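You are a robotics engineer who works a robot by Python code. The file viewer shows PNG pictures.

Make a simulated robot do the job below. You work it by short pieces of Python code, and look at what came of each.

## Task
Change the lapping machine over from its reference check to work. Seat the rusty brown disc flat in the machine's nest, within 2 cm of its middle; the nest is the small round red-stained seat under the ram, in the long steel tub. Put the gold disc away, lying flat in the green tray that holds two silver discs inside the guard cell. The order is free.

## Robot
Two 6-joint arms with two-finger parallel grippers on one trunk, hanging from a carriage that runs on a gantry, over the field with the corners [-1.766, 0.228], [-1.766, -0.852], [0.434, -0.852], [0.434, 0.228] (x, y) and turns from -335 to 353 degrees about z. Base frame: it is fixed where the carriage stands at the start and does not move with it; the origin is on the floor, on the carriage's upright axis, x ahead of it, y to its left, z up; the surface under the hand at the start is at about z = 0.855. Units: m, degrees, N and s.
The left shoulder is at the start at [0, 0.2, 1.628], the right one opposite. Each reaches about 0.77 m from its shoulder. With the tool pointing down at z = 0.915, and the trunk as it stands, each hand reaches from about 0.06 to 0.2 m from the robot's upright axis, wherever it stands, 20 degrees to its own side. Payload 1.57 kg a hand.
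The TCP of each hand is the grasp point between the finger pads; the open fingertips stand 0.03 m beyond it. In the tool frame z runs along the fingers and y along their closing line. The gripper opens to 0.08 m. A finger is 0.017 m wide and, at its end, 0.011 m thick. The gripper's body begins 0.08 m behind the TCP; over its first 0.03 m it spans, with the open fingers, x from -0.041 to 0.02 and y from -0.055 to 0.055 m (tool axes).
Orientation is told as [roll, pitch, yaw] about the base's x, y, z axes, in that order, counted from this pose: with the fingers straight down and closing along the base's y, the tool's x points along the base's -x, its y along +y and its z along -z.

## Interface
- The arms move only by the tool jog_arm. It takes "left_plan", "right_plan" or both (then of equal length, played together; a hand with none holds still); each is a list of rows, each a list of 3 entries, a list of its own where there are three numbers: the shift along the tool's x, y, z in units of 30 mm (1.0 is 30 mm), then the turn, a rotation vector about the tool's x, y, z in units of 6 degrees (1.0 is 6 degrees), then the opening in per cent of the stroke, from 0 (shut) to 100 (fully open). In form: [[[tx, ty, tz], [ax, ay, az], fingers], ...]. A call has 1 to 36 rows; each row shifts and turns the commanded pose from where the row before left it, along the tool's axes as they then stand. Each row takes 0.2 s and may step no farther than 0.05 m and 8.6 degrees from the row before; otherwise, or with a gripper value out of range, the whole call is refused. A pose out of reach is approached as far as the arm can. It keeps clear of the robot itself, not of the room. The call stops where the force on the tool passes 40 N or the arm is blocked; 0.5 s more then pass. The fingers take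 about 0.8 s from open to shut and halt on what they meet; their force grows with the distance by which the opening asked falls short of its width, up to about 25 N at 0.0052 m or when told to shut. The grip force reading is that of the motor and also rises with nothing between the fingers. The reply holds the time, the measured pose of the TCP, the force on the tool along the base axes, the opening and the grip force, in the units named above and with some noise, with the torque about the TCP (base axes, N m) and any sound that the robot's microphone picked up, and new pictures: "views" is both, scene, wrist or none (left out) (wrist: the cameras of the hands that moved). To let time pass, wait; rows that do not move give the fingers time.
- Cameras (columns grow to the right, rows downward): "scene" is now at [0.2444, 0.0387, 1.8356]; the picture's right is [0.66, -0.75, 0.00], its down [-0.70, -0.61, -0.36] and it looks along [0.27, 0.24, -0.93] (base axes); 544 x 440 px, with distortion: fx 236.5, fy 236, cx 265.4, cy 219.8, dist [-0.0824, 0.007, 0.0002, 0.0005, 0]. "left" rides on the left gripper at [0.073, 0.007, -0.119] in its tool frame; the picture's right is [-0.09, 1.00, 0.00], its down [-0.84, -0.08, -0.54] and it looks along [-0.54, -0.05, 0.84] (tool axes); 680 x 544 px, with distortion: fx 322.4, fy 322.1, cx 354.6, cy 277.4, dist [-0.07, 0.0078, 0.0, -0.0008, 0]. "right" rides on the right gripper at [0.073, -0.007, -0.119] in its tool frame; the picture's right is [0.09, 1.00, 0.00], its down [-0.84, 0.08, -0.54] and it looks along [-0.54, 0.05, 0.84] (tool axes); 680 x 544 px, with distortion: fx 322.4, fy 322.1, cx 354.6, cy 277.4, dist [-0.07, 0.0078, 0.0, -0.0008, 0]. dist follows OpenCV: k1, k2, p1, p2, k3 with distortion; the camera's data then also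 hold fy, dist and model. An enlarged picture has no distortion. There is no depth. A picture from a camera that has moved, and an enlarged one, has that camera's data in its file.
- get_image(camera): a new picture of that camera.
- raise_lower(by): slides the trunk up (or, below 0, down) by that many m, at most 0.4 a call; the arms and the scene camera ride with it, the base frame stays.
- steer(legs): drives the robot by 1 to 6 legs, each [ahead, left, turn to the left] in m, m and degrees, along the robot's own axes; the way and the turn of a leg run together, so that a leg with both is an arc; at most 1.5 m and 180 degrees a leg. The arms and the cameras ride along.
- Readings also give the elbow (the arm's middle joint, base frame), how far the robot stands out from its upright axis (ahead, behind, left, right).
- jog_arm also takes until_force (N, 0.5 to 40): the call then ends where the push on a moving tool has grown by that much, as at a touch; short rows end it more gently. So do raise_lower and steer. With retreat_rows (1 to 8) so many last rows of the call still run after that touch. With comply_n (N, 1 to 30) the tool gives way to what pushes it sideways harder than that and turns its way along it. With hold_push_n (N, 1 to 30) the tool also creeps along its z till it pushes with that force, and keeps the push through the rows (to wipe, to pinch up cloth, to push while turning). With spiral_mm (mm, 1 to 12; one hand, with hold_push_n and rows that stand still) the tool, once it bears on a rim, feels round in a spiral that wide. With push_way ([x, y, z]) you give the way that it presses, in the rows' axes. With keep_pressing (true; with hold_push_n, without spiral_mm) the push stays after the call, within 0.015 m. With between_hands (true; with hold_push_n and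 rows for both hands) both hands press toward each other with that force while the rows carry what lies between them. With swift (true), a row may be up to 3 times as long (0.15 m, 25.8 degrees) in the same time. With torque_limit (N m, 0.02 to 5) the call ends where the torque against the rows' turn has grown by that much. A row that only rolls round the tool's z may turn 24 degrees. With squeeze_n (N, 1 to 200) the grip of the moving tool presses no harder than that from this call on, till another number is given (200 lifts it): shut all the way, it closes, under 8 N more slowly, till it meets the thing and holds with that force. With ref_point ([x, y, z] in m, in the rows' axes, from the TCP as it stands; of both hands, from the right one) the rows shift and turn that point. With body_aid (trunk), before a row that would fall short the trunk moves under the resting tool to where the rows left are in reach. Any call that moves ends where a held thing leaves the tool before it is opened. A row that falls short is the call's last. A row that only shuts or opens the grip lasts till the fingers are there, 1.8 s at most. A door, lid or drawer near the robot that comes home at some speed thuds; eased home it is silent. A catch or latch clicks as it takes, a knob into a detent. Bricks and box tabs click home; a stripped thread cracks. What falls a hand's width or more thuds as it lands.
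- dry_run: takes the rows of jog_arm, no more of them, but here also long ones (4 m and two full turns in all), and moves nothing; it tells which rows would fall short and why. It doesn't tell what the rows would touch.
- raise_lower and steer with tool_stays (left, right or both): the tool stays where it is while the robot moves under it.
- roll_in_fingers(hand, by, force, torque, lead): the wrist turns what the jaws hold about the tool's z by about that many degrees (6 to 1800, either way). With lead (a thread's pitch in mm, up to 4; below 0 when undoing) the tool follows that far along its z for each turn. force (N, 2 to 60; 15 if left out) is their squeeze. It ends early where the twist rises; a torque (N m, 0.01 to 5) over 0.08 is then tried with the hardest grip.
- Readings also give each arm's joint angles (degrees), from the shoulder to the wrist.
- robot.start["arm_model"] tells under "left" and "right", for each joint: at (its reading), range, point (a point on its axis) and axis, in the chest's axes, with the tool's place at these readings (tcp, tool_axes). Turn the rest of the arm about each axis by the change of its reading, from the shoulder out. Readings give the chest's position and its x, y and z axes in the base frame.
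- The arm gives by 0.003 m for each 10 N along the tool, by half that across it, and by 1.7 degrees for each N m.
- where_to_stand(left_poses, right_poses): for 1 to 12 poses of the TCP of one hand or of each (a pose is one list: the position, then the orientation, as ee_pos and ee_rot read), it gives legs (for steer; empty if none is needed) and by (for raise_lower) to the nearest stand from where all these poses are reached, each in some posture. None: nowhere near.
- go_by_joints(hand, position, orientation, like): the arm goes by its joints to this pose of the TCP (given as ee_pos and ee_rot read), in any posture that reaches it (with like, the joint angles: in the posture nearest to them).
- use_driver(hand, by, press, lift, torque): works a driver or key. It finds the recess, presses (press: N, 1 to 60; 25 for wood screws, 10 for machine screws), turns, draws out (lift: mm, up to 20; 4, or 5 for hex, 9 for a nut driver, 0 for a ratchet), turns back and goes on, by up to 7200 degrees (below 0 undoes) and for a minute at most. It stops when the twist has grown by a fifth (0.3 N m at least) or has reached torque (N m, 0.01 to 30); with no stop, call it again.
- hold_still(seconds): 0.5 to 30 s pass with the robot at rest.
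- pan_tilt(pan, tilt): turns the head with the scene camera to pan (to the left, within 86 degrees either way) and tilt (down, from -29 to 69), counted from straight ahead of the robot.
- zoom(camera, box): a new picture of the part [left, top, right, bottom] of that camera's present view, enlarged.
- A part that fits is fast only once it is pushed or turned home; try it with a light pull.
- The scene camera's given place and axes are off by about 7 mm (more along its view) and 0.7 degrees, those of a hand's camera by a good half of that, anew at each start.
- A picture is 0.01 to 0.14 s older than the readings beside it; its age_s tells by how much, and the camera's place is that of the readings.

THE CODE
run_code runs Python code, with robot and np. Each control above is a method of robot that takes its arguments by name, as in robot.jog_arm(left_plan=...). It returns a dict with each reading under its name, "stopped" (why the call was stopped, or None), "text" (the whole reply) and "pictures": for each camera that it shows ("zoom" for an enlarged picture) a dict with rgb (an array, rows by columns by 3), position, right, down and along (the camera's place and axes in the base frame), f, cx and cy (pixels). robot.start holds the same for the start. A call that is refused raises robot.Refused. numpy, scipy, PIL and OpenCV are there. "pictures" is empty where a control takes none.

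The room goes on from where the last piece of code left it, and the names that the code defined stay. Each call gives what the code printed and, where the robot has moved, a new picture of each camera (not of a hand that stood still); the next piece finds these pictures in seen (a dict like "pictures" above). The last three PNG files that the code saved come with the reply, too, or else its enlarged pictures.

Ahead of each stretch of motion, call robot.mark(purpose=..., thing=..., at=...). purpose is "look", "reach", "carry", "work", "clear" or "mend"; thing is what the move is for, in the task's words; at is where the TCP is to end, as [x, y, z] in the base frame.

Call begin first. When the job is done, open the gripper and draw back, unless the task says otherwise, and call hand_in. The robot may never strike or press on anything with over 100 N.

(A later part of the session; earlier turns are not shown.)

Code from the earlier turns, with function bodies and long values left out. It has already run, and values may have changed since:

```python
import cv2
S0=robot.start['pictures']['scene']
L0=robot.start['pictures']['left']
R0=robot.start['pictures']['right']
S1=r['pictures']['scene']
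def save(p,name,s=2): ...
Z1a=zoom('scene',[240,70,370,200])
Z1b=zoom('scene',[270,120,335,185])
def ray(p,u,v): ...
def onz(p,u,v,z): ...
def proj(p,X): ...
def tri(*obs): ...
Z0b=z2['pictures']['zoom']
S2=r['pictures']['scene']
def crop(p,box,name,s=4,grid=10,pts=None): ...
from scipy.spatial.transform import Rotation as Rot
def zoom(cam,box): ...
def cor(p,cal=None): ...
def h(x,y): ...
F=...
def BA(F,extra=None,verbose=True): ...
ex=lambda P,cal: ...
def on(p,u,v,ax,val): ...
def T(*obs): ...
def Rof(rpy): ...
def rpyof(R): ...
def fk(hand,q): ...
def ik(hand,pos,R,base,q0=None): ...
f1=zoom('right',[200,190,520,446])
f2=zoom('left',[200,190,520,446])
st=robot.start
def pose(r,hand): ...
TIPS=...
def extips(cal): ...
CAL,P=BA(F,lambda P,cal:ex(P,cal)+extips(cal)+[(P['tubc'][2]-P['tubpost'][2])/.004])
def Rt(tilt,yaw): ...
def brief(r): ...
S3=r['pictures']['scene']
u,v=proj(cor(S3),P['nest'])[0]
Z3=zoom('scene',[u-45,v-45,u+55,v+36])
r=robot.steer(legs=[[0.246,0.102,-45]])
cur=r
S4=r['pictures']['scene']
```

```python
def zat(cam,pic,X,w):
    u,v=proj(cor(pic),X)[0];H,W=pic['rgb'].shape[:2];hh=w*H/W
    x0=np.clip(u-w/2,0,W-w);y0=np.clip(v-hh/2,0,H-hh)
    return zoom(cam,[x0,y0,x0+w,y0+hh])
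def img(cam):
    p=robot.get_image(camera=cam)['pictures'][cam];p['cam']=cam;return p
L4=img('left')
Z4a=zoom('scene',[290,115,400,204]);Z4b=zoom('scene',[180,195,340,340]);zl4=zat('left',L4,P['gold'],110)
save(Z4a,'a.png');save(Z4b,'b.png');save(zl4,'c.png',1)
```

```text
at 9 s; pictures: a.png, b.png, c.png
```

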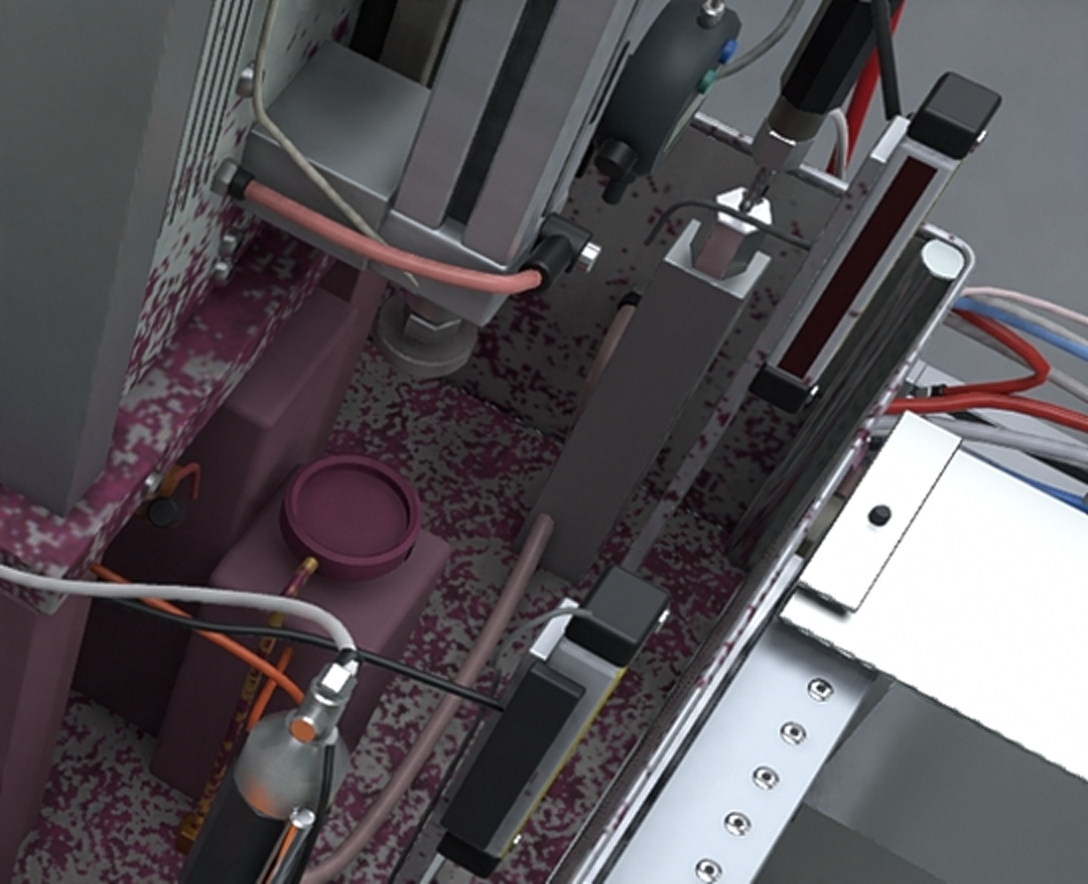

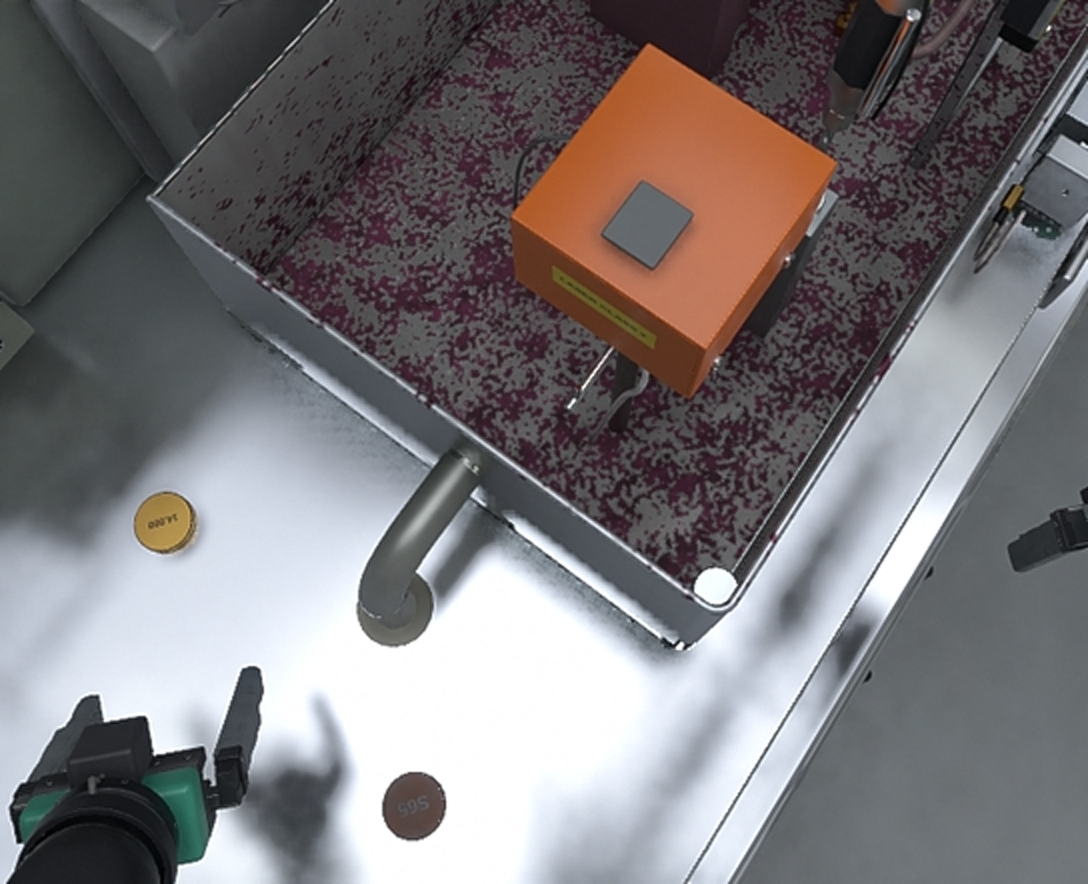

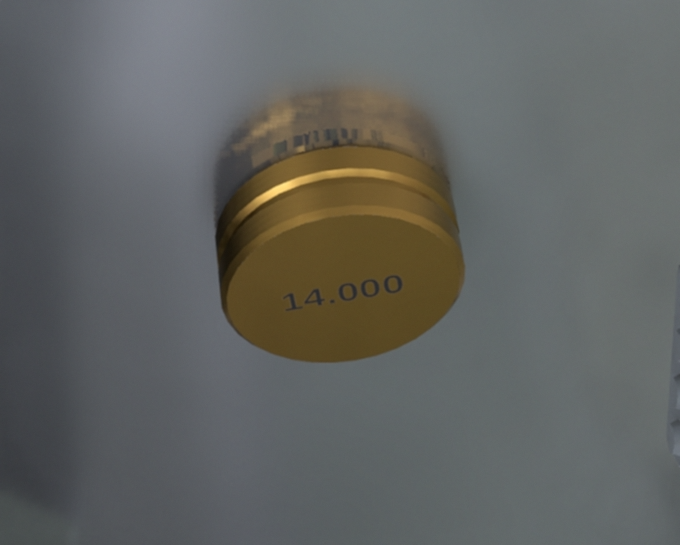

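```python
def add(n,*o):
    F.setdefault(n,[])
    for p,x,y in o: F[n].append((p,*h(x,y)))
add('brown',(Z4b,413,806));add('gold',(Z4b,163,521));F['gold'].append((zl4,343,290))
add('flange',(Z4b,395,607));add('or1',(Z4b,649,43));add('or2',(Z4b,837,162));add('or3',(Z4b,512,217));add('sq',(Z4b,647,223.5))
add('tubpost',(Z4b,715,587));add('tubc',(Z4b,150,199))
add('nest',(Z4a,352,510),(Z3,462,504));add('knob',(Z4a,302,729),(Z3,340,444));add('tubetop',(Z4a,302,820),(Z3,271,521))
add('rampad',(Z4a,426,327),(Z1b,521,172),(Z3,689,348))
add('ramcorner',(Z4a,481,327),(Z1b,566,141),(Z3,751,355))
add('fitting',(Z4a,594,259),(Z1b,690,48),(Z3,922,355))
add('c1top',(Z4a,627,606),(Z1b,712,406),(Z3,708,612))
add('c2top',(Z4a,961,102),(Z1a,805,308))
add('c2screw',(Z4a,814,392),(Z1b,1030,293),(Z3,1029,707))
add('post2',(Z4a,942,258),(Z1a,833,433))
add('pillar',(Z4a,741,298),(Z1b,955,199),(Z3,1019,598))
add('dialtip',(Z4a,612,199),(Z1b,764,56),(Z3,962,396))
add('screw1',(Z4a,821,689),(Z1a,790,699))
ex2=lambda P,cal:ex(P,cal)+extips(cal)+[(P['post2'][2]-P['tubpost'][2])/.001]
CAL,P=BA(F,ex2)
N=P['nest']
print([round(np.linalg.norm(on(Z4a,*h(*uv),2,N[2])-N),4) for uv in[(284,508),(420,515),(298,508),(408,514)]])
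print('floor far edge',on(Z1b,*h(480,388),2,N[2]),on(Z1b,*h(478,411),1,on(Z1b,*h(480,388),2,N[2])[1]))
print('wall',[on(Z4a,*h(*uv),2,P['tubc'][2]) for uv in[(590,880),(800,545),(950,300)]])
print('gold thickness',on(zl4,335,208,2,P['gold'][2]-.001),on(zl4,332,146,0,on(zl4,335,208,2,P['gold'][2]-.001)[0]))
```

```text
scene [ 0.0036  0.0045 -0.0028] [ 0.1782  0.6324 -0.1855]
left [-0.0051  0.0018  0.0015] [-0.0414 -0.1388 -0.094 ]
right [-0.0053 -0.0019 -0.0012] [-0.7677  0.3407  0.3404]
brown [ 0.5006 -0.1187  0.8679] sd [0.0007 0.0006 0.0011] [0.3, 0.5, 0.2, 0.4, 0.5, 0.5]
gold [ 0.7472 -0.1567  0.8685] sd [0.0012 0.0009 0.0013] [1.1, 0.3, 0.1, 0.2, 0.3, 0.6]
flange [ 0.5866 -0.2058  0.8555] sd [0.001  0.0008 0.0014] [1.0, 0.5, 0.7, 0.3, 0.5]
corner [0.3378 0.1362 0.8543] sd [0.0007 0.0005 0.0012] [0.4, 0.3, 0.3, 0.1]
or1 [ 0.5946 -0.4802  1.2321] sd [0.0013 0.0015 0.0023] [0.4, 0.8, 0.3]
or2 [ 0.4856 -0.4795  1.2321] sd [0.001  0.0015 0.0023] [0.2, 0.3, 0.0]
or3 [ 0.5939 -0.3662  1.2317] sd [0.0013 0.0013 0.0024] [0.5, 0.8, 0.3]
sq [ 0.5404 -0.399   1.2368] sd [0.0013 0.0016 0.0029] [0.2, 0.5, 0.1]
tubpost [ 0.4234 -0.3053  1.0893] sd [0.0009 0.0012 0.0036] [0.2, 0.6, 0.2]
tubc [ 0.8073 -0.2944  1.0903] sd [0.0016 0.0014 0.0017] [0.7, 0.4, 0.5, 0.1, 0.6]
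nest [ 0.5694 -0.8135  1.0745] sd [0.0019 0.0044 0.0045] [0.2, 2.3, 1.1, 1.1]
knob [ 0.5054 -0.5586  1.2922] sd [0.0011 0.002  0.0024] [0.4, 0.4, 0.3, 1.3]
tubetop [ 0.4925 -0.5456  1.2709] sd [0.0011 0.0019 0.0025] [0.7, 1.2, 0.3, 0.4]
rampad [ 0.5691 -0.8105  1.1884] sd [0.002  0.0045 0.0046] [0.7, 2.4, 1.2]
ramcorner [ 0.5463 -0.7887  1.2232] sd [0.0017 0.0039 0.0037] [0.3, 0.2, 0.3]
fitting [ 0.5244 -0.8141  1.2489] sd [0.0016 0.0042 0.0037] [0.4, 1.6, 0.3]
c1top [ 0.4492 -0.6938  1.244 ] sd [0.0012 0.0029 0.0032] [0.5, 0.6, 0.6]
c2top [ 0.4508 -0.972   1.239 ] sd [0.0016 0.0067 0.0051] [0.4, 0.4]
c2screw [ 0.4374 -0.9637  1.0973] sd [0.0015 0.0054 0.0048] [0.1, 1.2, 0.5]
post2 [ 0.4235 -1.0742  1.0893] sd [0.0017 0.0046 0.0037] [0.8, 0.9]
pillar [ 0.486  -1.0093  1.0822] sd [0.0018 0.0062 0.0053] [0.5, 0.8, 0.2]
dialtip [ 0.5473 -0.9461  1.1548] sd [0.002  0.0055 0.0047] [0.7, 0.1, 0.5]
screw1 [ 0.358  -0.9683  0.9343] sd [0.0015 0.0074 0.0082] [0.4, 0.3]
[np.float64(0.0298), np.float64(0.0278), np.float64(0.0239), np.float64(0.0227)]
floor far edge [ 0.5804 -0.8336  1.0745] [ 0.5796 -0.8336  1.0643]
wall [array([ 0.4069, -0.7015,  1.0903]), array([ 0.4083, -0.8939,  1.0903]), array([ 0.4108, -1.0535,  1.0903])]
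gold thickness [ 0.7327 -0.1447  0.8675] [ 0.7327 -0.1438  0.8556]
at 9 s; pictures: none, as the robot has not moved
```

```python
from scipy.interpolate import PchipInterpolator,CubicSpline
def path(r,hand,wps,n,g0=None,ease=True):
    # wps: (pos, rpy, opening); smooth curve, eased
    p0=np.array(r[hand+'_ee_pos']);e0=np.array(r[hand+'_ee_rot'])
    g0=g0 if g0 is not None else min(100,r[hand+'_grip_width']/.08*100)
    K=np.array([np.r_[p0,e0,g0]]+[np.r_[p,e,g] for p,e,g in wps])
    d=np.maximum(np.linalg.norm(np.diff(K[:,:3],axis=0),axis=1),np.linalg.norm(np.diff(K[:,3:6],axis=0),axis=1)*.005)+1e-6
    s=np.r_[0,np.cumsum(d)]/d.sum();f=PchipInterpolator(s,K)
    t=np.linspace(0,1,n+1)
    if ease: t=.35*t+.65*(3*t**2-2*t**3)
    return f(t)
def rows(K):
    out=[]
    for a,b in zip(K[:-1],K[1:]):
        Ra,Rb=Rof(a[3:6]),Rof(b[3:6])
        out.append([(Ra.T@(b[:3]-a[:3])/.03).tolist(),(np.degrees(Rot.from_matrix(Ra.T@Rb).as_rotvec())/6).tolist(),float(np.clip(b[6],0,100))])
    return out
def basef(r,dz=0):
    c=r['chest position'];a=r['chest axes'][0];return (c[0],c[1],np.degrees(np.arctan2(a[1],a[0])),c[2]+dz)
def check(r,hand,K,base=None):
    q=r[hand+'_joint angles']
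    for k in K:
        q,e,pts=ik(hand,k[:3],Rof(k[3:6]),base or basef(r),q);print(k[:6].round(3),q,e)
CORNER=np.array([.0085,0,.03])
def tcp_for(c,e): return np.array(c)-Rof(e)@CORNER
EL=[0,-36,-40];ER=[0,-42,3]
GL=tcp_for([*P['gold'][:2],.858],EL)+Rof(EL)[:,0]*[1,1,0]*.003;GR=tcp_for([*P['brown'][:2],.861],ER)
print(GL,GR)
KL=path(cur,'left',[(GL+[0,0,.2],EL,78)],14)
KR=path(cur,'right',[([.295,-.31,1.03],[0,-20,-28],92),([.365,-.165,1.06],[0,-35,-6],84),(GR+[0,0,.2],ER,78)],14)
check(cur,'right',KR);check(cur,'left',KL[::3])
print(robot.dry_run(left_plan=rows(KL),right_plan=rows(KR))['text'])
```

```text
[ 0.7371 -0.1483  0.8873] [ 0.4869 -0.1194  0.889 ]
[  0.248  -0.48    1.      0.      0.1   -44.4  ] [ 25.3  32.2   0.   21.6  -0.  -54.  -25.2] 0.0
[  0.251  -0.464   1.003   0.     -1.901 -43.226] [ 24.5  28.7   0.   26.8   1.  -55.  -26.2] 0.0115
[  0.256  -0.44    1.007   0.     -4.835 -41.328] [ 23.   17.3   0.   43.8   2.7 -55.  -27.4] 0.0262
[  0.264  -0.41    1.012   0.     -8.476 -38.675] [ 20.4   2.3   0.   66.2   4.4 -55.  -27.9] 0.0288
[  0.273  -0.375   1.018   0.    -12.595 -35.266] [ 16.6  -6.7   0.   78.4   6.2 -55.  -28.2] 0.0236
[  0.286  -0.337   1.025   0.    -16.97  -31.155] [ 11.3 -13.5   0.   87.3   8.1 -55.  -27.8] 0.0144
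[  0.3    -0.297   1.032   0.    -21.415 -26.366] [  4.1 -18.8   0.   94.2   9.5 -55.  -26.1] 0.003
[  0.315  -0.252   1.04    0.    -25.954 -20.087] [ -7.5 -24.    0.   98.3   9.5 -49.7 -21.4] 0.0
[  0.334  -0.208   1.048   0.    -30.239 -13.323] [-23.2 -26.9   0.   99.9   5.8 -43.1 -11. ] 0.0
[  0.356  -0.174   1.057   0.    -33.839  -7.652] [-36.7 -26.7   0.  100.   -0.  -39.4   0. ] 0.0
[  0.381  -0.153   1.065   0.    -36.559  -3.907] [-43.8 -24.3   0.   99.2  -3.2 -38.5   5.2] 0.0
[  0.412  -0.138   1.073   0.    -38.713  -1.044] [-47.4 -20.3   0.   97.5  -4.1 -38.6   6.4] 0.0
[  0.442  -0.127   1.08    0.    -40.312   1.009] [-48.7 -15.9   0.   95.   -3.4 -38.9   5.2] 0.0
[  0.469  -0.122   1.085   0.    -41.383   2.307] [-48.8 -11.8   0.   92.4  -2.3 -39.2   3.4] 0.0
[  0.487  -0.119   1.089   0.    -42.      3.   ] [-48.6  -8.9   0.   90.3  -1.3 -39.4   1.9] 0.0
[  0.631  -0.081   1.      0.    -28.6   -44.4  ] [  0.1  -4.1   0.   70.    0.1 -37.2  -0.2] 0.0
[  0.647  -0.091   1.013   0.    -29.723 -43.732] [  0.8  -2.5   0.   71.4   0.1 -39.1  -0.2] 0.0
[  0.674  -0.108   1.035   0.    -31.603 -42.614] [  1.7   0.5   0.   72.9  -0.1 -41.8   0.1] 0.0
[  0.704  -0.127   1.06    0.    -33.673 -41.384] [  2.4   4.5   0.   73.3  -0.5 -44.1   0.8] 0.0
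[  0.728  -0.142   1.08    0.    -35.364 -40.378] [  2.8   8.1   0.   72.8  -0.9 -45.5   1.6] 0.0
right hand would fall short: row 1, 2, 3, 4, 5, 6, 7, 8, 9, 10, 11, 12, 13, 14 (row 1: joint 5 at its end (1 is at the shoulder); short by 0.016 m and 2.0 degrees; another posture of the arm reaches the last pose; with body_aid the robot looks for a place from which the rows are in reach)
at 9 s; pictures: scene
```

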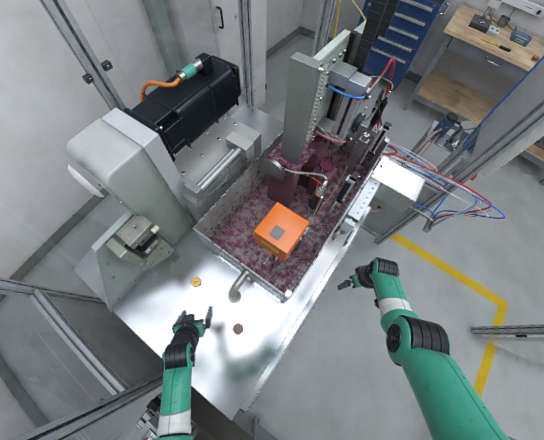

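```python
def jpath(r,hand,qs,end,g1,n,ss=None):
    b=basef(r);Rb=Rot.from_euler('z',b[2],degrees=True).as_matrix();tb=np.array([b[0],b[1],b[3]])
    q0=np.array(r[hand+'_joint angles']);qe=ik(hand,end[0],Rof(end[1]),b,qs[-1] if qs else q0)[0]
    Q=np.array([q0]+qs+[qe]);f=PchipInterpolator(ss or np.linspace(0,1,len(Q)),Q)
    t=np.linspace(0,1,n+1);t=.35*t+.65*(3*t**2-2*t**3);K=[]
    g0=min(100,r[hand+'_grip_width']/.08*100) if g1>0 else 0
    for s in t:
        p,R,_=fk(hand,f(s));K.append(np.r_[Rb@p+tb,rpyof(Rb@R),g0+(g1-g0)*s])
    K=np.array(K);d0=np.r_[r[hand+'_ee_pos'],r[hand+'_ee_rot']]-K[0,:6];d1=np.r_[end[0],end[1]]-K[-1,:6]
    K[:,:6]+=np.outer(1-t,d0)+np.outer(t,d1);return K
KR=jpath(cur,'right',[[-8,-14,0,82,0,-42,-10]],(GR+[0,0,.2],ER),78,14)
check(cur,'right',KR)
print(robot.dry_run(left_plan=rows(KL),right_plan=rows(KR))['text'])
print(max(np.linalg.norm(x[0]) for x in rows(KR))*.03,max(np.linalg.norm(x[1]) for x in rows(KR))*6)
```

```text
[  0.248  -0.48    1.      0.      0.1   -44.4  ] [ 25.3  32.2   0.   21.6  -0.  -54.  -25.2] 0.0
[  0.256  -0.466   0.988  -0.868  -1.84  -43.487] [ 23.2  27.    0.   28.2  -0.  -53.2 -24.1] 0.0
[  0.267  -0.443   0.974  -2.     -4.747 -41.977] [ 20.1  19.8   0.   36.9  -0.  -51.6 -22.4] 0.0
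[  0.277  -0.412   0.965  -3.17   -8.43  -39.821] [ 15.9  11.2   0.   47.3  -0.  -49.5 -20.2] 0.0
[  0.286  -0.377   0.964  -4.167 -12.648 -37.005] [ 10.9   2.2   0.   58.3  -0.  -47.2 -17.8] 0.0
[  0.295  -0.344   0.973  -4.83  -17.113 -33.572] [  5.1  -5.9   0.   68.7  -0.  -45.  -15.2] 0.0
[  0.309  -0.317   0.988  -5.06  -21.507 -29.621] [ -1.3 -11.8   0.   77.   -0.  -43.2 -12.5] 0.0
[  0.335  -0.299   1.005  -4.832 -25.519 -25.298] [ -8.  -14.    0.   81.9  -0.1 -42.   -9.9] 0.0
[  0.368  -0.28    1.021  -4.277 -29.054 -20.677] [-15.1 -13.9   0.   84.5  -0.1 -41.2  -7.4] 0.0
[  0.397  -0.255   1.036  -3.558 -32.202 -15.852] [-22.2 -13.7   0.   86.6  -0.3 -40.5  -5.1] 0.0
[  0.423  -0.226   1.049  -2.749 -34.97  -11.042] [-29.1 -13.2   0.   88.2  -0.5 -40.   -3.1] 0.0
[  0.446  -0.195   1.062  -1.92  -37.366  -6.49 ] [-35.5 -12.2   0.   89.3  -0.8 -39.7  -1.3] 0.0
[  0.464  -0.165   1.073  -1.138 -39.373  -2.458] [-41.1 -11.1   0.   89.9  -1.  -39.5   0.2] 0.0
[  0.478  -0.139   1.082  -0.473 -40.943   0.79 ] [-45.6  -9.8   0.   90.2  -1.2 -39.4   1.2] 0.0
[  0.487  -0.119   1.089   0.    -42.      3.   ] [-48.6  -8.9   0.   90.3  -1.3 -39.4   1.9] 0.0
every row is in reach
0.04155022295382441 6.100966152087567
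at 9 s; pictures: scene
```

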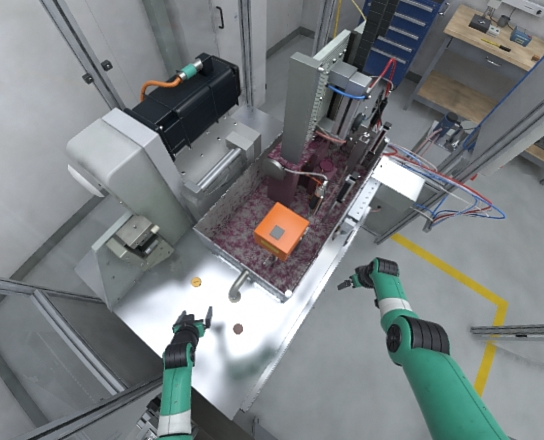

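```python
def handpts(g=100):
    w=.04*g/100;pts=[]
    for z in np.linspace(-.08,.03,12):
        for s in(-1,1):
            for x in(-.0085,.0085): pts+=[[x,s*w,z],[x,s*(w+(.011 if z>0 else .016)),z]]
    for z in(-.08,-.095,-.11,-.13):
        for y in np.linspace(-.055,.055,7): pts+=[[-.02,y,z],[.02,y,z]]
    for z in(-.08,-.095,-.11):
        for y in(-.02,0,.02): pts.append([-.041,y,z])
    for z in np.linspace(-.26,-.125,8):
        for a in np.linspace(0,6.28,13): pts.append([.042*np.cos(a),.042*np.sin(a),z])
    for x,z in[(.082,-.107),(.097,-.13),(.06,-.125)]:
        for y in(-.028,0,.028): pts.append([x,y,z])
    return np.array(pts)
def clear(K,boxes):
    out={}
    for n,(lo,hi) in boxes.items():
        ds=[]
        for k in K:
            X=handpts(k[6])@Rof(k[3:6]).T+k[:3];ds.append(np.linalg.norm(np.maximum(0,np.maximum(np.array(lo)-X,X-np.array(hi))),axis=1).min())
        out[n]=(round(float(min(ds)),3),int(np.argmin(ds)))
    return out
B1={'tub':([.405,-1.09,.85],[.81,-.29,1.095]),'pipe':([.555,-.29,.85],[.603,-.19,1.03]),'table':([.27,-1.1,0],[1.2,.137,.855]),'dev':([.85,-.3,.85],[1.1,.14,1.2])}
KR=jpath(cur,'right',[[-16,-27,0,94,0,-40,-8]],(GR+[0,0,.2],ER),78,15)
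KL=path(cur,'left',[(GL+[0,0,.2],EL,78)],15)
print(KR[:,:6]);print(clear(KR,B1),clear(KL,B1))
print(clear([np.r_[GR,ER,78]],B1),clear([np.r_[GL,EL,78]],B1))
print(robot.dry_run(left_plan=rows(KL),right_plan=rows(KR))['text'])
print(max(np.linalg.norm(x[0]) for x in rows(KR))*.03,max(np.linalg.norm(x[1]) for x in rows(KR))*6)
```

```text
[[  0.2481  -0.4805   0.9999   0.       0.1    -44.4   ]
 [  0.2586  -0.4592   0.984   -0.8683  -1.8551 -42.8308]
 [  0.2702  -0.4271   0.9677  -2.0442  -4.9352 -40.478 ]
 [  0.2793  -0.3872   0.9589  -3.3082  -9.0522 -37.4271]
 [  0.284   -0.3446   0.9627  -4.3982 -13.9056 -33.7976]
 [  0.2856  -0.3052   0.9792  -5.0624 -18.9289 -29.7703]
 [  0.2872  -0.2724   1.0012  -5.1216 -23.3168 -25.5779]
 [  0.2925  -0.2471   1.0176  -4.538  -26.1314 -21.4406]
 [  0.3026  -0.2273   1.0204  -3.5249 -26.8407 -17.4508]
 [  0.3139  -0.2091   1.0216  -2.6268 -27.365  -13.5251]
 [  0.3301  -0.1929   1.0247  -1.9307 -28.4424  -9.7344]
 [  0.3543  -0.178    1.031   -1.3947 -30.3214  -6.1978]
 [  0.3867  -0.1629   1.0415  -0.9588 -33.0025  -3.0434]
 [  0.4238  -0.1471   1.0563  -0.5804 -36.2106  -0.3932]
 [  0.4594  -0.1317   1.0735  -0.2515 -39.4295   1.6481]
 [  0.4869  -0.1194   1.089    0.     -42.       3.    ]]
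{'tub': (0.073, 11), 'pipe': (0.065, 15), 'table': (0.07, 3), 'dev': (0.335, 15)} {'tub': (0.094, 15), 'pipe': (0.053, 5), 'table': (0.115, 0), 'dev': (0.067, 15)}
{'tub': (0.111, 0), 'pipe': (0.05, 0), 'table': (0.006, 0), 'dev': (0.335, 0)} {'tub': (0.094, 0), 'pipe': (0.063, 0), 'table': (0.003, 0), 'dev': (0.067, 0)}
every row is in reach
0.042947761434412986 6.353849748608523
at 9 s; pictures: scene
```

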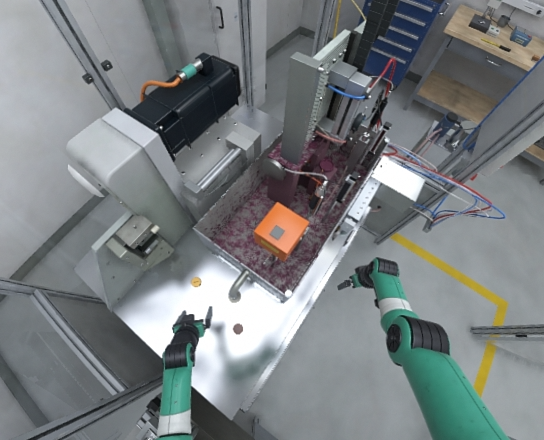

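```python
K2=jpath(cur,'right',[[-16,-22,0,92,0,-41,-8]],(GR+[0,0,.2],ER),78,15);c=clear(K2,B1);print(c)
if c['tub'][0]>.04 and 'every row' in robot.dry_run(right_plan=rows(K2))['text']: KR=K2
robot.mark(purpose='reach',thing='the rusty brown disc (right hand) and the gold disc (left hand)',at=GR.tolist())
r=robot.jog_arm(left_plan=rows(KL),right_plan=rows(KR));brief(r);cur=r
if not r['stopped'] and np.linalg.norm(np.array(r['right_ee_pos'])-KR[-1,:3])<.01 and np.linalg.norm(np.array(r['left_ee_pos'])-KL[-1,:3])<.01:
    R5=img('right');L5=img('left');zr5=zat('right',R5,P['brown'],120);zl5=zat('left',L5,P['gold'],120)
    r=robot.raise_lower(by=-.14);brief(r);cur=r
    R6=img('right');L6=img('left');zr6=zat('right',R6,P['brown'],150);zl6=zat('left',L6,P['gold'],150)
    def ring(c,rad,n=24): return np.array([[c[0]+rad*np.cos(a),c[1]+rad*np.sin(a),c[2]] for a in np.linspace(0,2*np.pi,n,endpoint=False)])
    def over(p,X,col=(255,0,0),im=None):
        im=p['rgb'].copy() if im is None else im
        for u,v in proj(cor(p),X):
            if abs(u)<5000 and abs(v)<5000: cv2.circle(im,(int(round(u)),int(round(v))),1,col,-1)
        return im
    save(np.hstack([over(zr5,ring(P['brown'],.02))[:544],over(zr6,ring(P['brown'],.02))[:544]]),'a.png',1)
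    save(np.hstack([over(zl5,ring(P['gold'],.02))[:544],over(zl6,ring(P['gold'],.02))[:544]]),'b.png',1)
```

```text
{'tub': (0.047, 10), 'pipe': (0.065, 15), 'table': (0.078, 3), 'dev': (0.335, 15)}
time_s 13.0
stopped None
robot x, y, heading [0.2643, -0.0008, -44.3]
chest position [0.2631, -0.0004, 1.6288]
left_ee_pos [0.7381, -0.1488, 1.0863]
left_ee_rot [-0.1, -35.8, -39.7]
left_force [0.3, -0.2, 1.4]
left_grip_width 0.063
left_finger_force 0.0
left_joint angles [3.0, 9.7, 0.0, 72.4, -1.2, -46.3, 2.1]
right_ee_pos [0.4869, -0.1198, 1.0882]
right_ee_rot [-0.2, -42.1, 3.1]
right_force [0.6, 0.3, -0.9]
right_grip_width 0.063
right_finger_force 0.0
right_joint angles [-48.7, -9.0, 0.0, 90.4, -1.6, -39.4, 2.2]
>> left joints allow a turn about the tool's z of: [170.0, -170.0]
>> right joints allow a turn about the tool's z of: [170.0, -170.0]
time_s 15.2
stopped None
robot x, y, heading [0.2644, -0.0008, -44.3]
chest position [0.2634, -0.0001, 1.4878]
left_ee_pos [0.7384, -0.1485, 0.9486]
left_ee_rot [-0.1, -35.8, -39.8]
left_force [-0.6, -0.5, -0.1]
left_grip_width 0.063
left_finger_force 0.0
left_joint angles [3.0, 9.7, 0.0, 72.7, -1.2, -46.5, 2.1]
right_ee_pos [0.4884, -0.1191, 0.949]
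right_ee_rot [-0.1, -42.1, 3.1]
right_force [-0.7, 0.6, -0.3]
right_grip_width 0.063
right_finger_force 0.0
right_joint angles [-48.6, -9.0, 0.0, 90.6, -1.5, -39.5, 2.0]
at 15 s; pictures: scene, right, left, a.png, b.png
```

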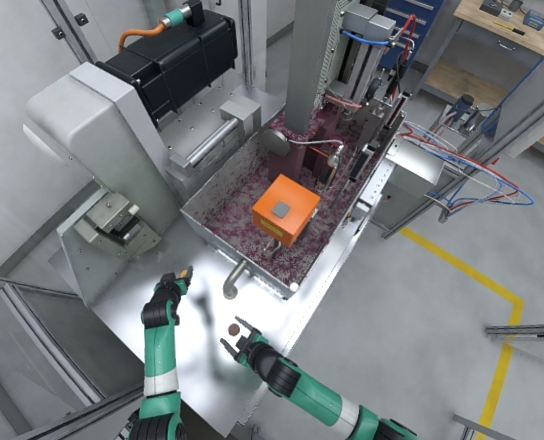

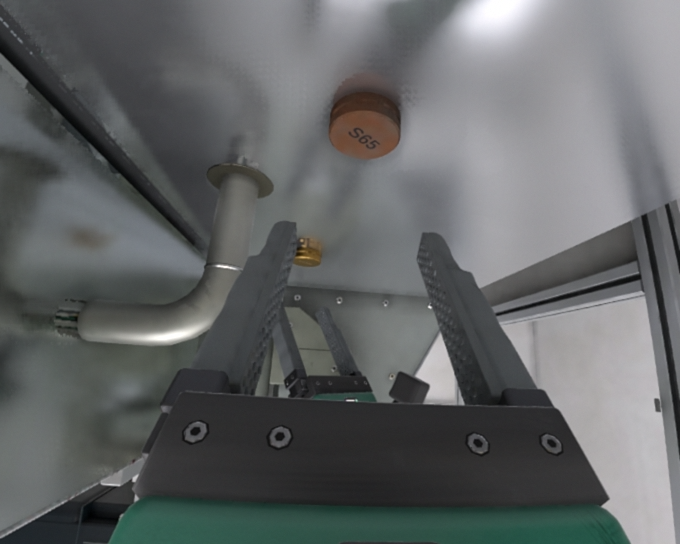

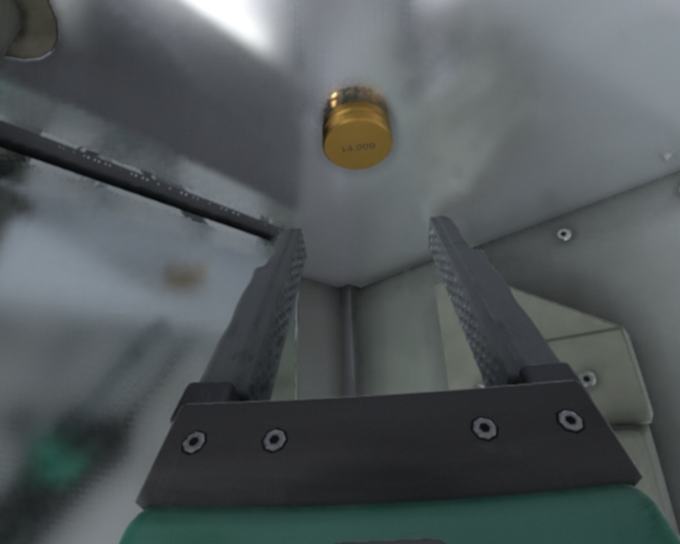

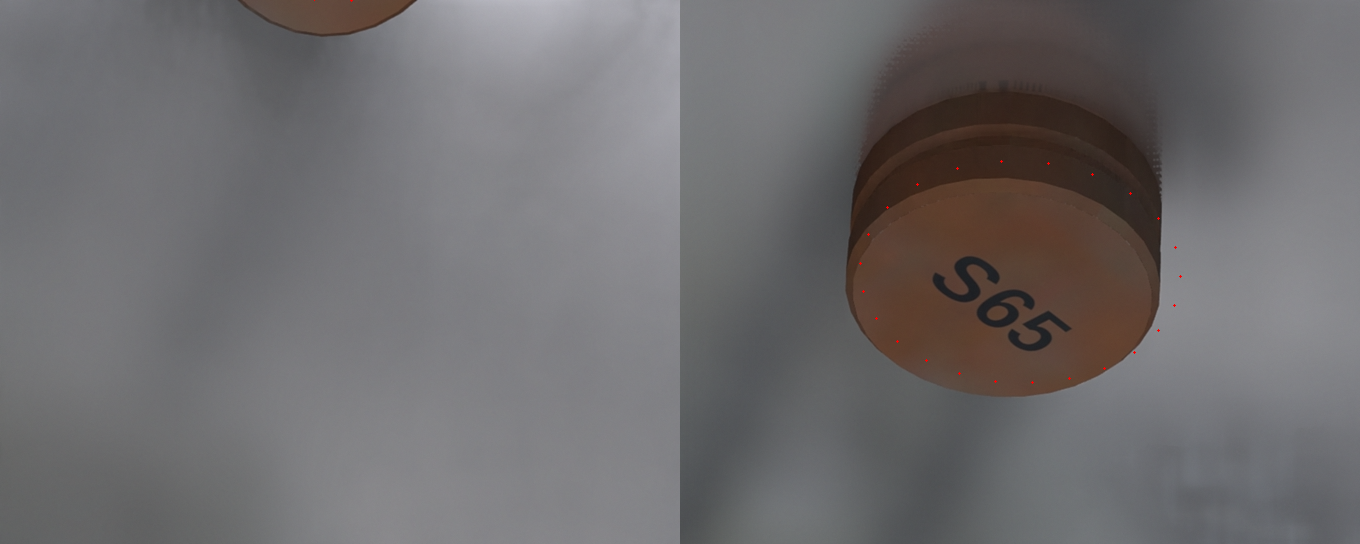

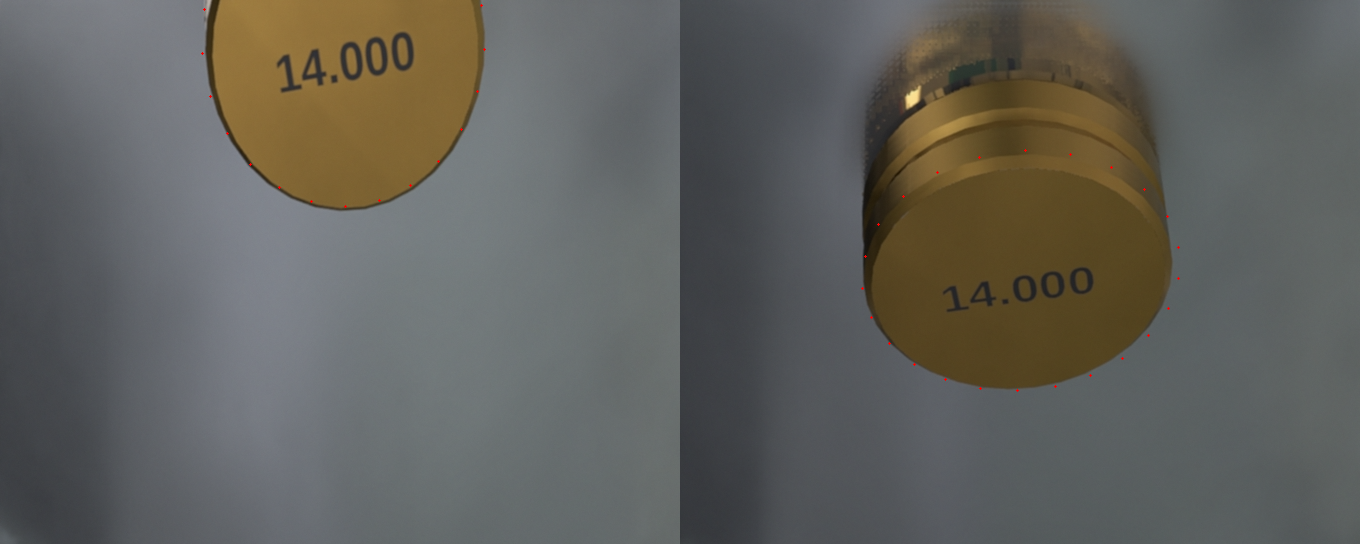

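```python
F['brown'].append((zr6,321,303));F['gold']+=[(zl6,339,290),(zl5,346,62)];F['flange'].append((R6,240.5,182))
SC={'right':(R0,[(194.5,432),(280,437),(478,443.5),(551,443.5)]),'left':(L0,[(194,442),(274,440),(484,428),(570,421)])}
def exscrew(cal):
    o={}
    for hd,(p,uv) in SC.items():
        t,R=pose(st,hd);pts=[]
        for u,v in uv:
            a,d=ray(cor(p,cal),u,v);a=R.T@(a-t);d=R.T@d;pts.append(a+d*(.02-a[0])/d[0])
        o[hd]=np.array(pts)
    r=[]
    for q in o.values(): r+=[q[0,1]+q[3,1],q[1,1]+q[2,1],q[0,2]-q[3,2]]
    r+=list((o['left']-o['right'])[[0,3],1:].ravel())
    return list(np.array(r)/.001)
ex3=lambda P,cal:ex2(P,cal)+exscrew(cal)
CAL,P=BA(F,ex3);print(np.array(extips(CAL))*2,np.array(exscrew(CAL)))
print(on(zr6,321,303,2,P['brown'][2]),on(zl6,339,290,2,P['gold'][2]))
print(np.linalg.norm(on(zr6,166,285,2,P['brown'][2]-.001)-on(zr6,480,295,2,P['brown'][2]-.001)))
S6=img('scene');Z6=zat('scene',S6,P['brown']+[0,0,.03],90)
t,R=pose(cur,'right');save(over(Z6,np.r_[ring(P['brown'],.0195),[t+R@[x,y,.03] for x in(-.0085,.0085) for y in(-.0315,.0315)]]),'a.png')
zc=zoom('right',[260,290,460,450]);t,R=pose(cur,'left');save(over(zc,handpts(78)@R.T+t),'b.png')
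```

```text
scene [ 0.0038  0.0033 -0.0047] [ 0.1699  0.6658 -0.0817]
left [-0.0054  0.002   0.0007] [-0.1259 -0.1097 -0.0734]
right [-0.0048 -0.0011 -0.0027] [-0.476   0.2541  0.8886]
brown [ 0.5013 -0.1195  0.8691] sd [0.0006 0.0004 0.0006] [0.4, 1.1, 1.3, 2.1, 0.7, 1.0, 1.9]
gold [ 0.7481 -0.1578  0.8687] sd [0.0007 0.0006 0.0006] [0.9, 0.3, 0.2, 1.0, 0.4, 1.8, 2.5, 2.3]
flange [ 0.5871 -0.2068  0.8558] sd [0.0009 0.0006 0.001 ] [1.1, 0.7, 0.8, 0.6, 0.8, 0.4]
corner [0.3377 0.136  0.8549] sd [0.0007 0.0005 0.0008] [0.5, 0.5, 0.3, 0.3]
or1 [ 0.5942 -0.4811  1.2338] sd [0.0013 0.0015 0.0021] [0.4, 0.7, 0.4]
or2 [ 0.4852 -0.4802  1.2339] sd [0.001  0.0014 0.0022] [0.2, 0.3, 0.0]
or3 [ 0.5938 -0.367   1.2335] sd [0.0013 0.0012 0.0022] [0.5, 1.0, 0.3]
sq [ 0.5401 -0.3998  1.2386] sd [0.0013 0.0015 0.0028] [0.2, 0.6, 0.1]
tubpost [ 0.4232 -0.3057  1.0911] sd [0.0008 0.0012 0.0035] [0.2, 0.5, 0.1]
tubc [ 0.8077 -0.2956  1.0916] sd [0.0014 0.0011 0.0012] [0.7, 0.4, 0.5, 0.2, 0.7]
nest [ 0.5683 -0.8144  1.0762] sd [0.0018 0.0045 0.0045] [0.2, 2.2, 1.3, 1.2]
knob [ 0.5048 -0.5594  1.294 ] sd [0.0011 0.002  0.0023] [0.4, 0.6, 0.4, 1.5]
tubetop [ 0.4919 -0.5463  1.2728] sd [0.0011 0.0019 0.0024] [0.8, 1.5, 0.3, 0.6]
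rampad [ 0.568  -0.8116  1.19  ] sd [0.0019 0.0046 0.0046] [0.9, 2.4, 1.3]
ramcorner [ 0.5452 -0.7897  1.2249] sd [0.0016 0.0039 0.0036] [0.5, 0.2, 0.4]
fitting [ 0.5233 -0.8151  1.2506] sd [0.0015 0.0042 0.0036] [0.6, 1.7, 0.3]
c1top [ 0.4483 -0.6946  1.2458] sd [0.0011 0.0029 0.0032] [0.7, 0.6, 0.7]
c2top [ 0.4494 -0.9734  1.2403] sd [0.0014 0.0065 0.005 ] [0.4, 0.4]
c2screw [ 0.436  -0.9646  1.0989] sd [0.0013 0.0054 0.0047] [0.2, 1.2, 0.6]
post2 [ 0.4218 -1.0748  1.0911] sd [0.0015 0.0045 0.0036] [0.8, 0.9]
pillar [ 0.4845 -1.0103  1.0838] sd [0.0016 0.0063 0.0053] [0.6, 0.9, 0.2]
dialtip [ 0.546  -0.9472  1.1564] sd [0.0018 0.0054 0.0045] [0.5, 0.2, 0.5]
screw1 [ 0.3565 -0.9691  0.9356] sd [0.0013 0.0074 0.0081] [0.3, 0.3]
[-0.1094  1.3586  0.424   2.5808 -4.318  -1.8209 -4.0098  0.1361  2.0172
 -1.7758  1.7431  0.7408 -0.7189 -1.1328] [ 0.0883  0.582   0.3521  0.876   0.8535 -0.0277  0.7108 -0.1002  0.0769
  0.2796]
[ 0.5016 -0.1196  0.8691] [ 0.7478 -0.158   0.8687]
0.03983303359142801
at 15 s; pictures: a.png, b.png
```

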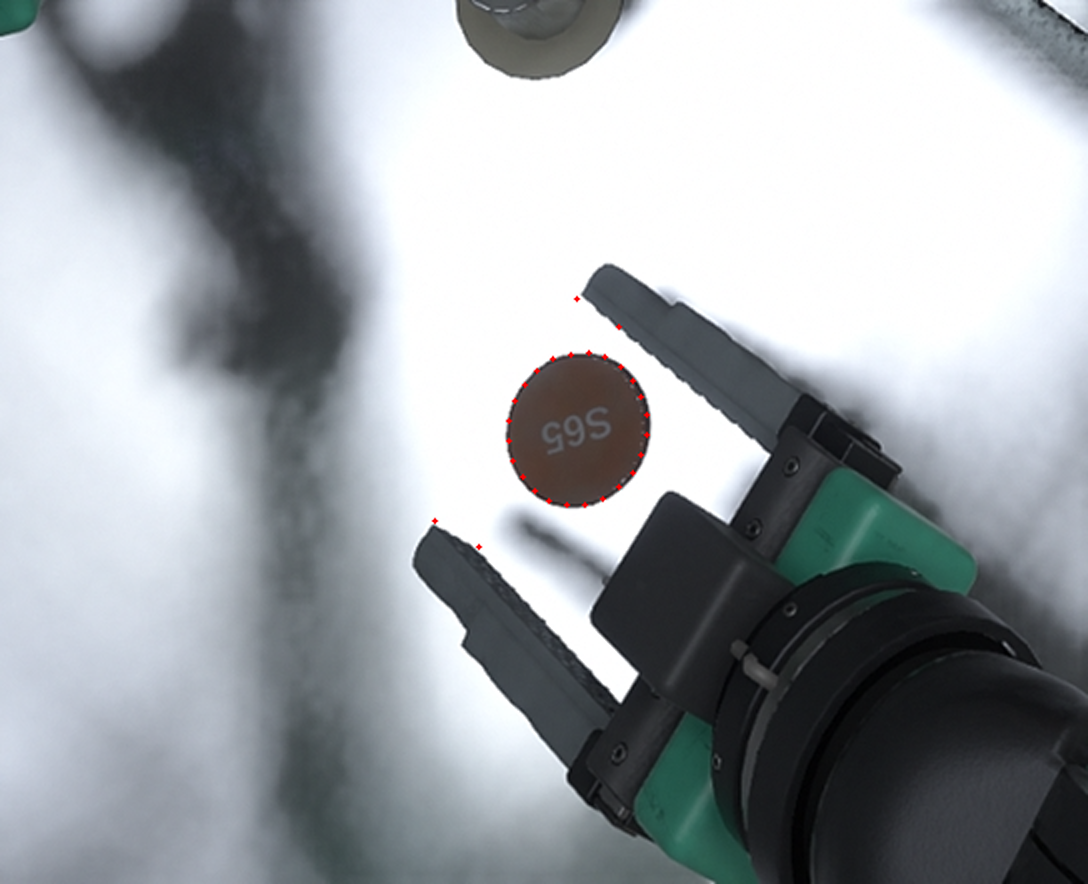

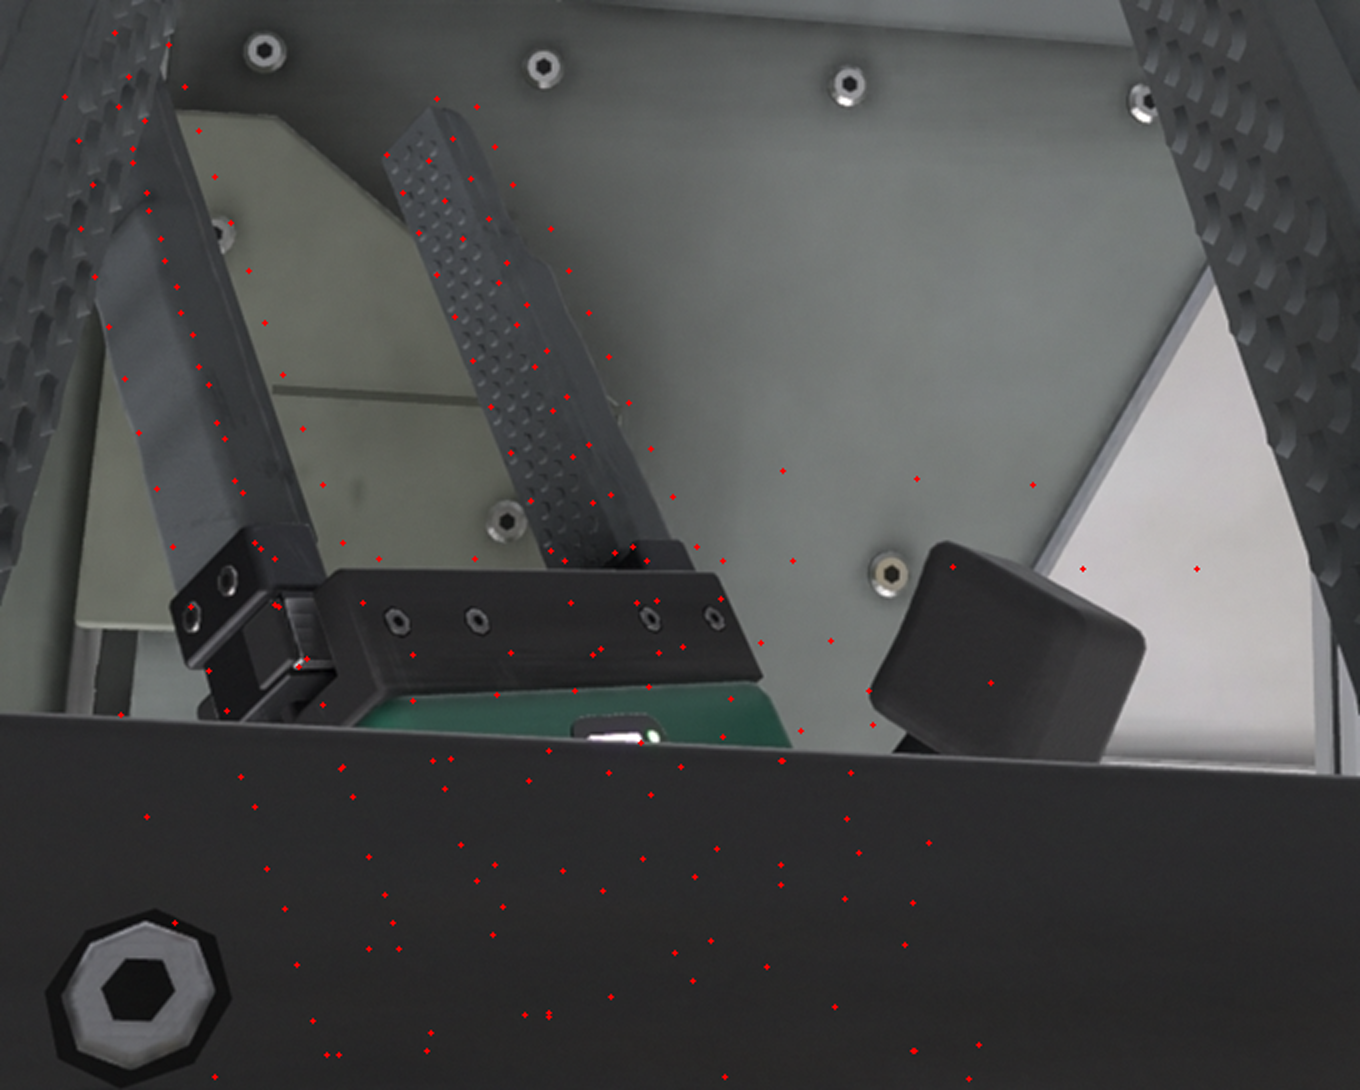

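```python
GL=tcp_for([*P['gold'][:2],.8575],EL)+Rof(EL)[:,0]*[1,1,0]*.002;GR=tcp_for([*P['brown'][:2],.8603],ER)
KL=path(cur,'left',[(GL,EL,66)],5);KR=path(cur,'right',[(GR,ER,66)],5)
robot.mark(purpose='reach',thing='the rusty brown disc (right hand) and the gold disc (left hand)',at=GR.tolist())
r=robot.jog_arm(left_plan=rows(KL),right_plan=rows(KR));brief(r);cur=r;print(GL,GR)
zr7=zoom('right',[260,160,460,320]);zl7=zoom('left',[260,160,460,320]);Z7=zat('scene',S6,P['brown'],60)
save(np.hstack([zr7['rgb'][:544],zl7['rgb'][:544]]),'a.png',1);save(Z7,'b.png')
```

```text
time_s 16.7
stopped None
robot x, y, heading [0.2643, -0.0008, -44.3]
chest position [0.2634, -0.0001, 1.4879]
left_ee_pos [0.7394, -0.1496, 0.8872]
left_ee_rot [-0.1, -36.0, -39.8]
left_force [-0.7, 1.0, -0.3]
left_grip_width 0.054
left_finger_force 0.1
left_joint angles [2.9, 17.1, 0.0, 45.1, -2.1, -26.3, 3.2]
right_ee_pos [0.4861, -0.1194, 0.888]
right_ee_rot [-0.2, -42.3, 3.1]
right_force [0.3, 0.8, 0.6]
right_grip_width 0.053
right_finger_force 0.0
right_joint angles [-48.6, -4.0, 0.0, 69.2, -2.4, -23.0, 3.1]
>> left joints allow a turn about the tool's z of: [170.0, -170.0]
>> right joints allow a turn about the tool's z of: [170.0, -170.0]
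[ 0.7386 -0.1498  0.8868] [ 0.4876 -0.1203  0.8883]
at 17 s; pictures: scene, right, left, a.png, b.png
```

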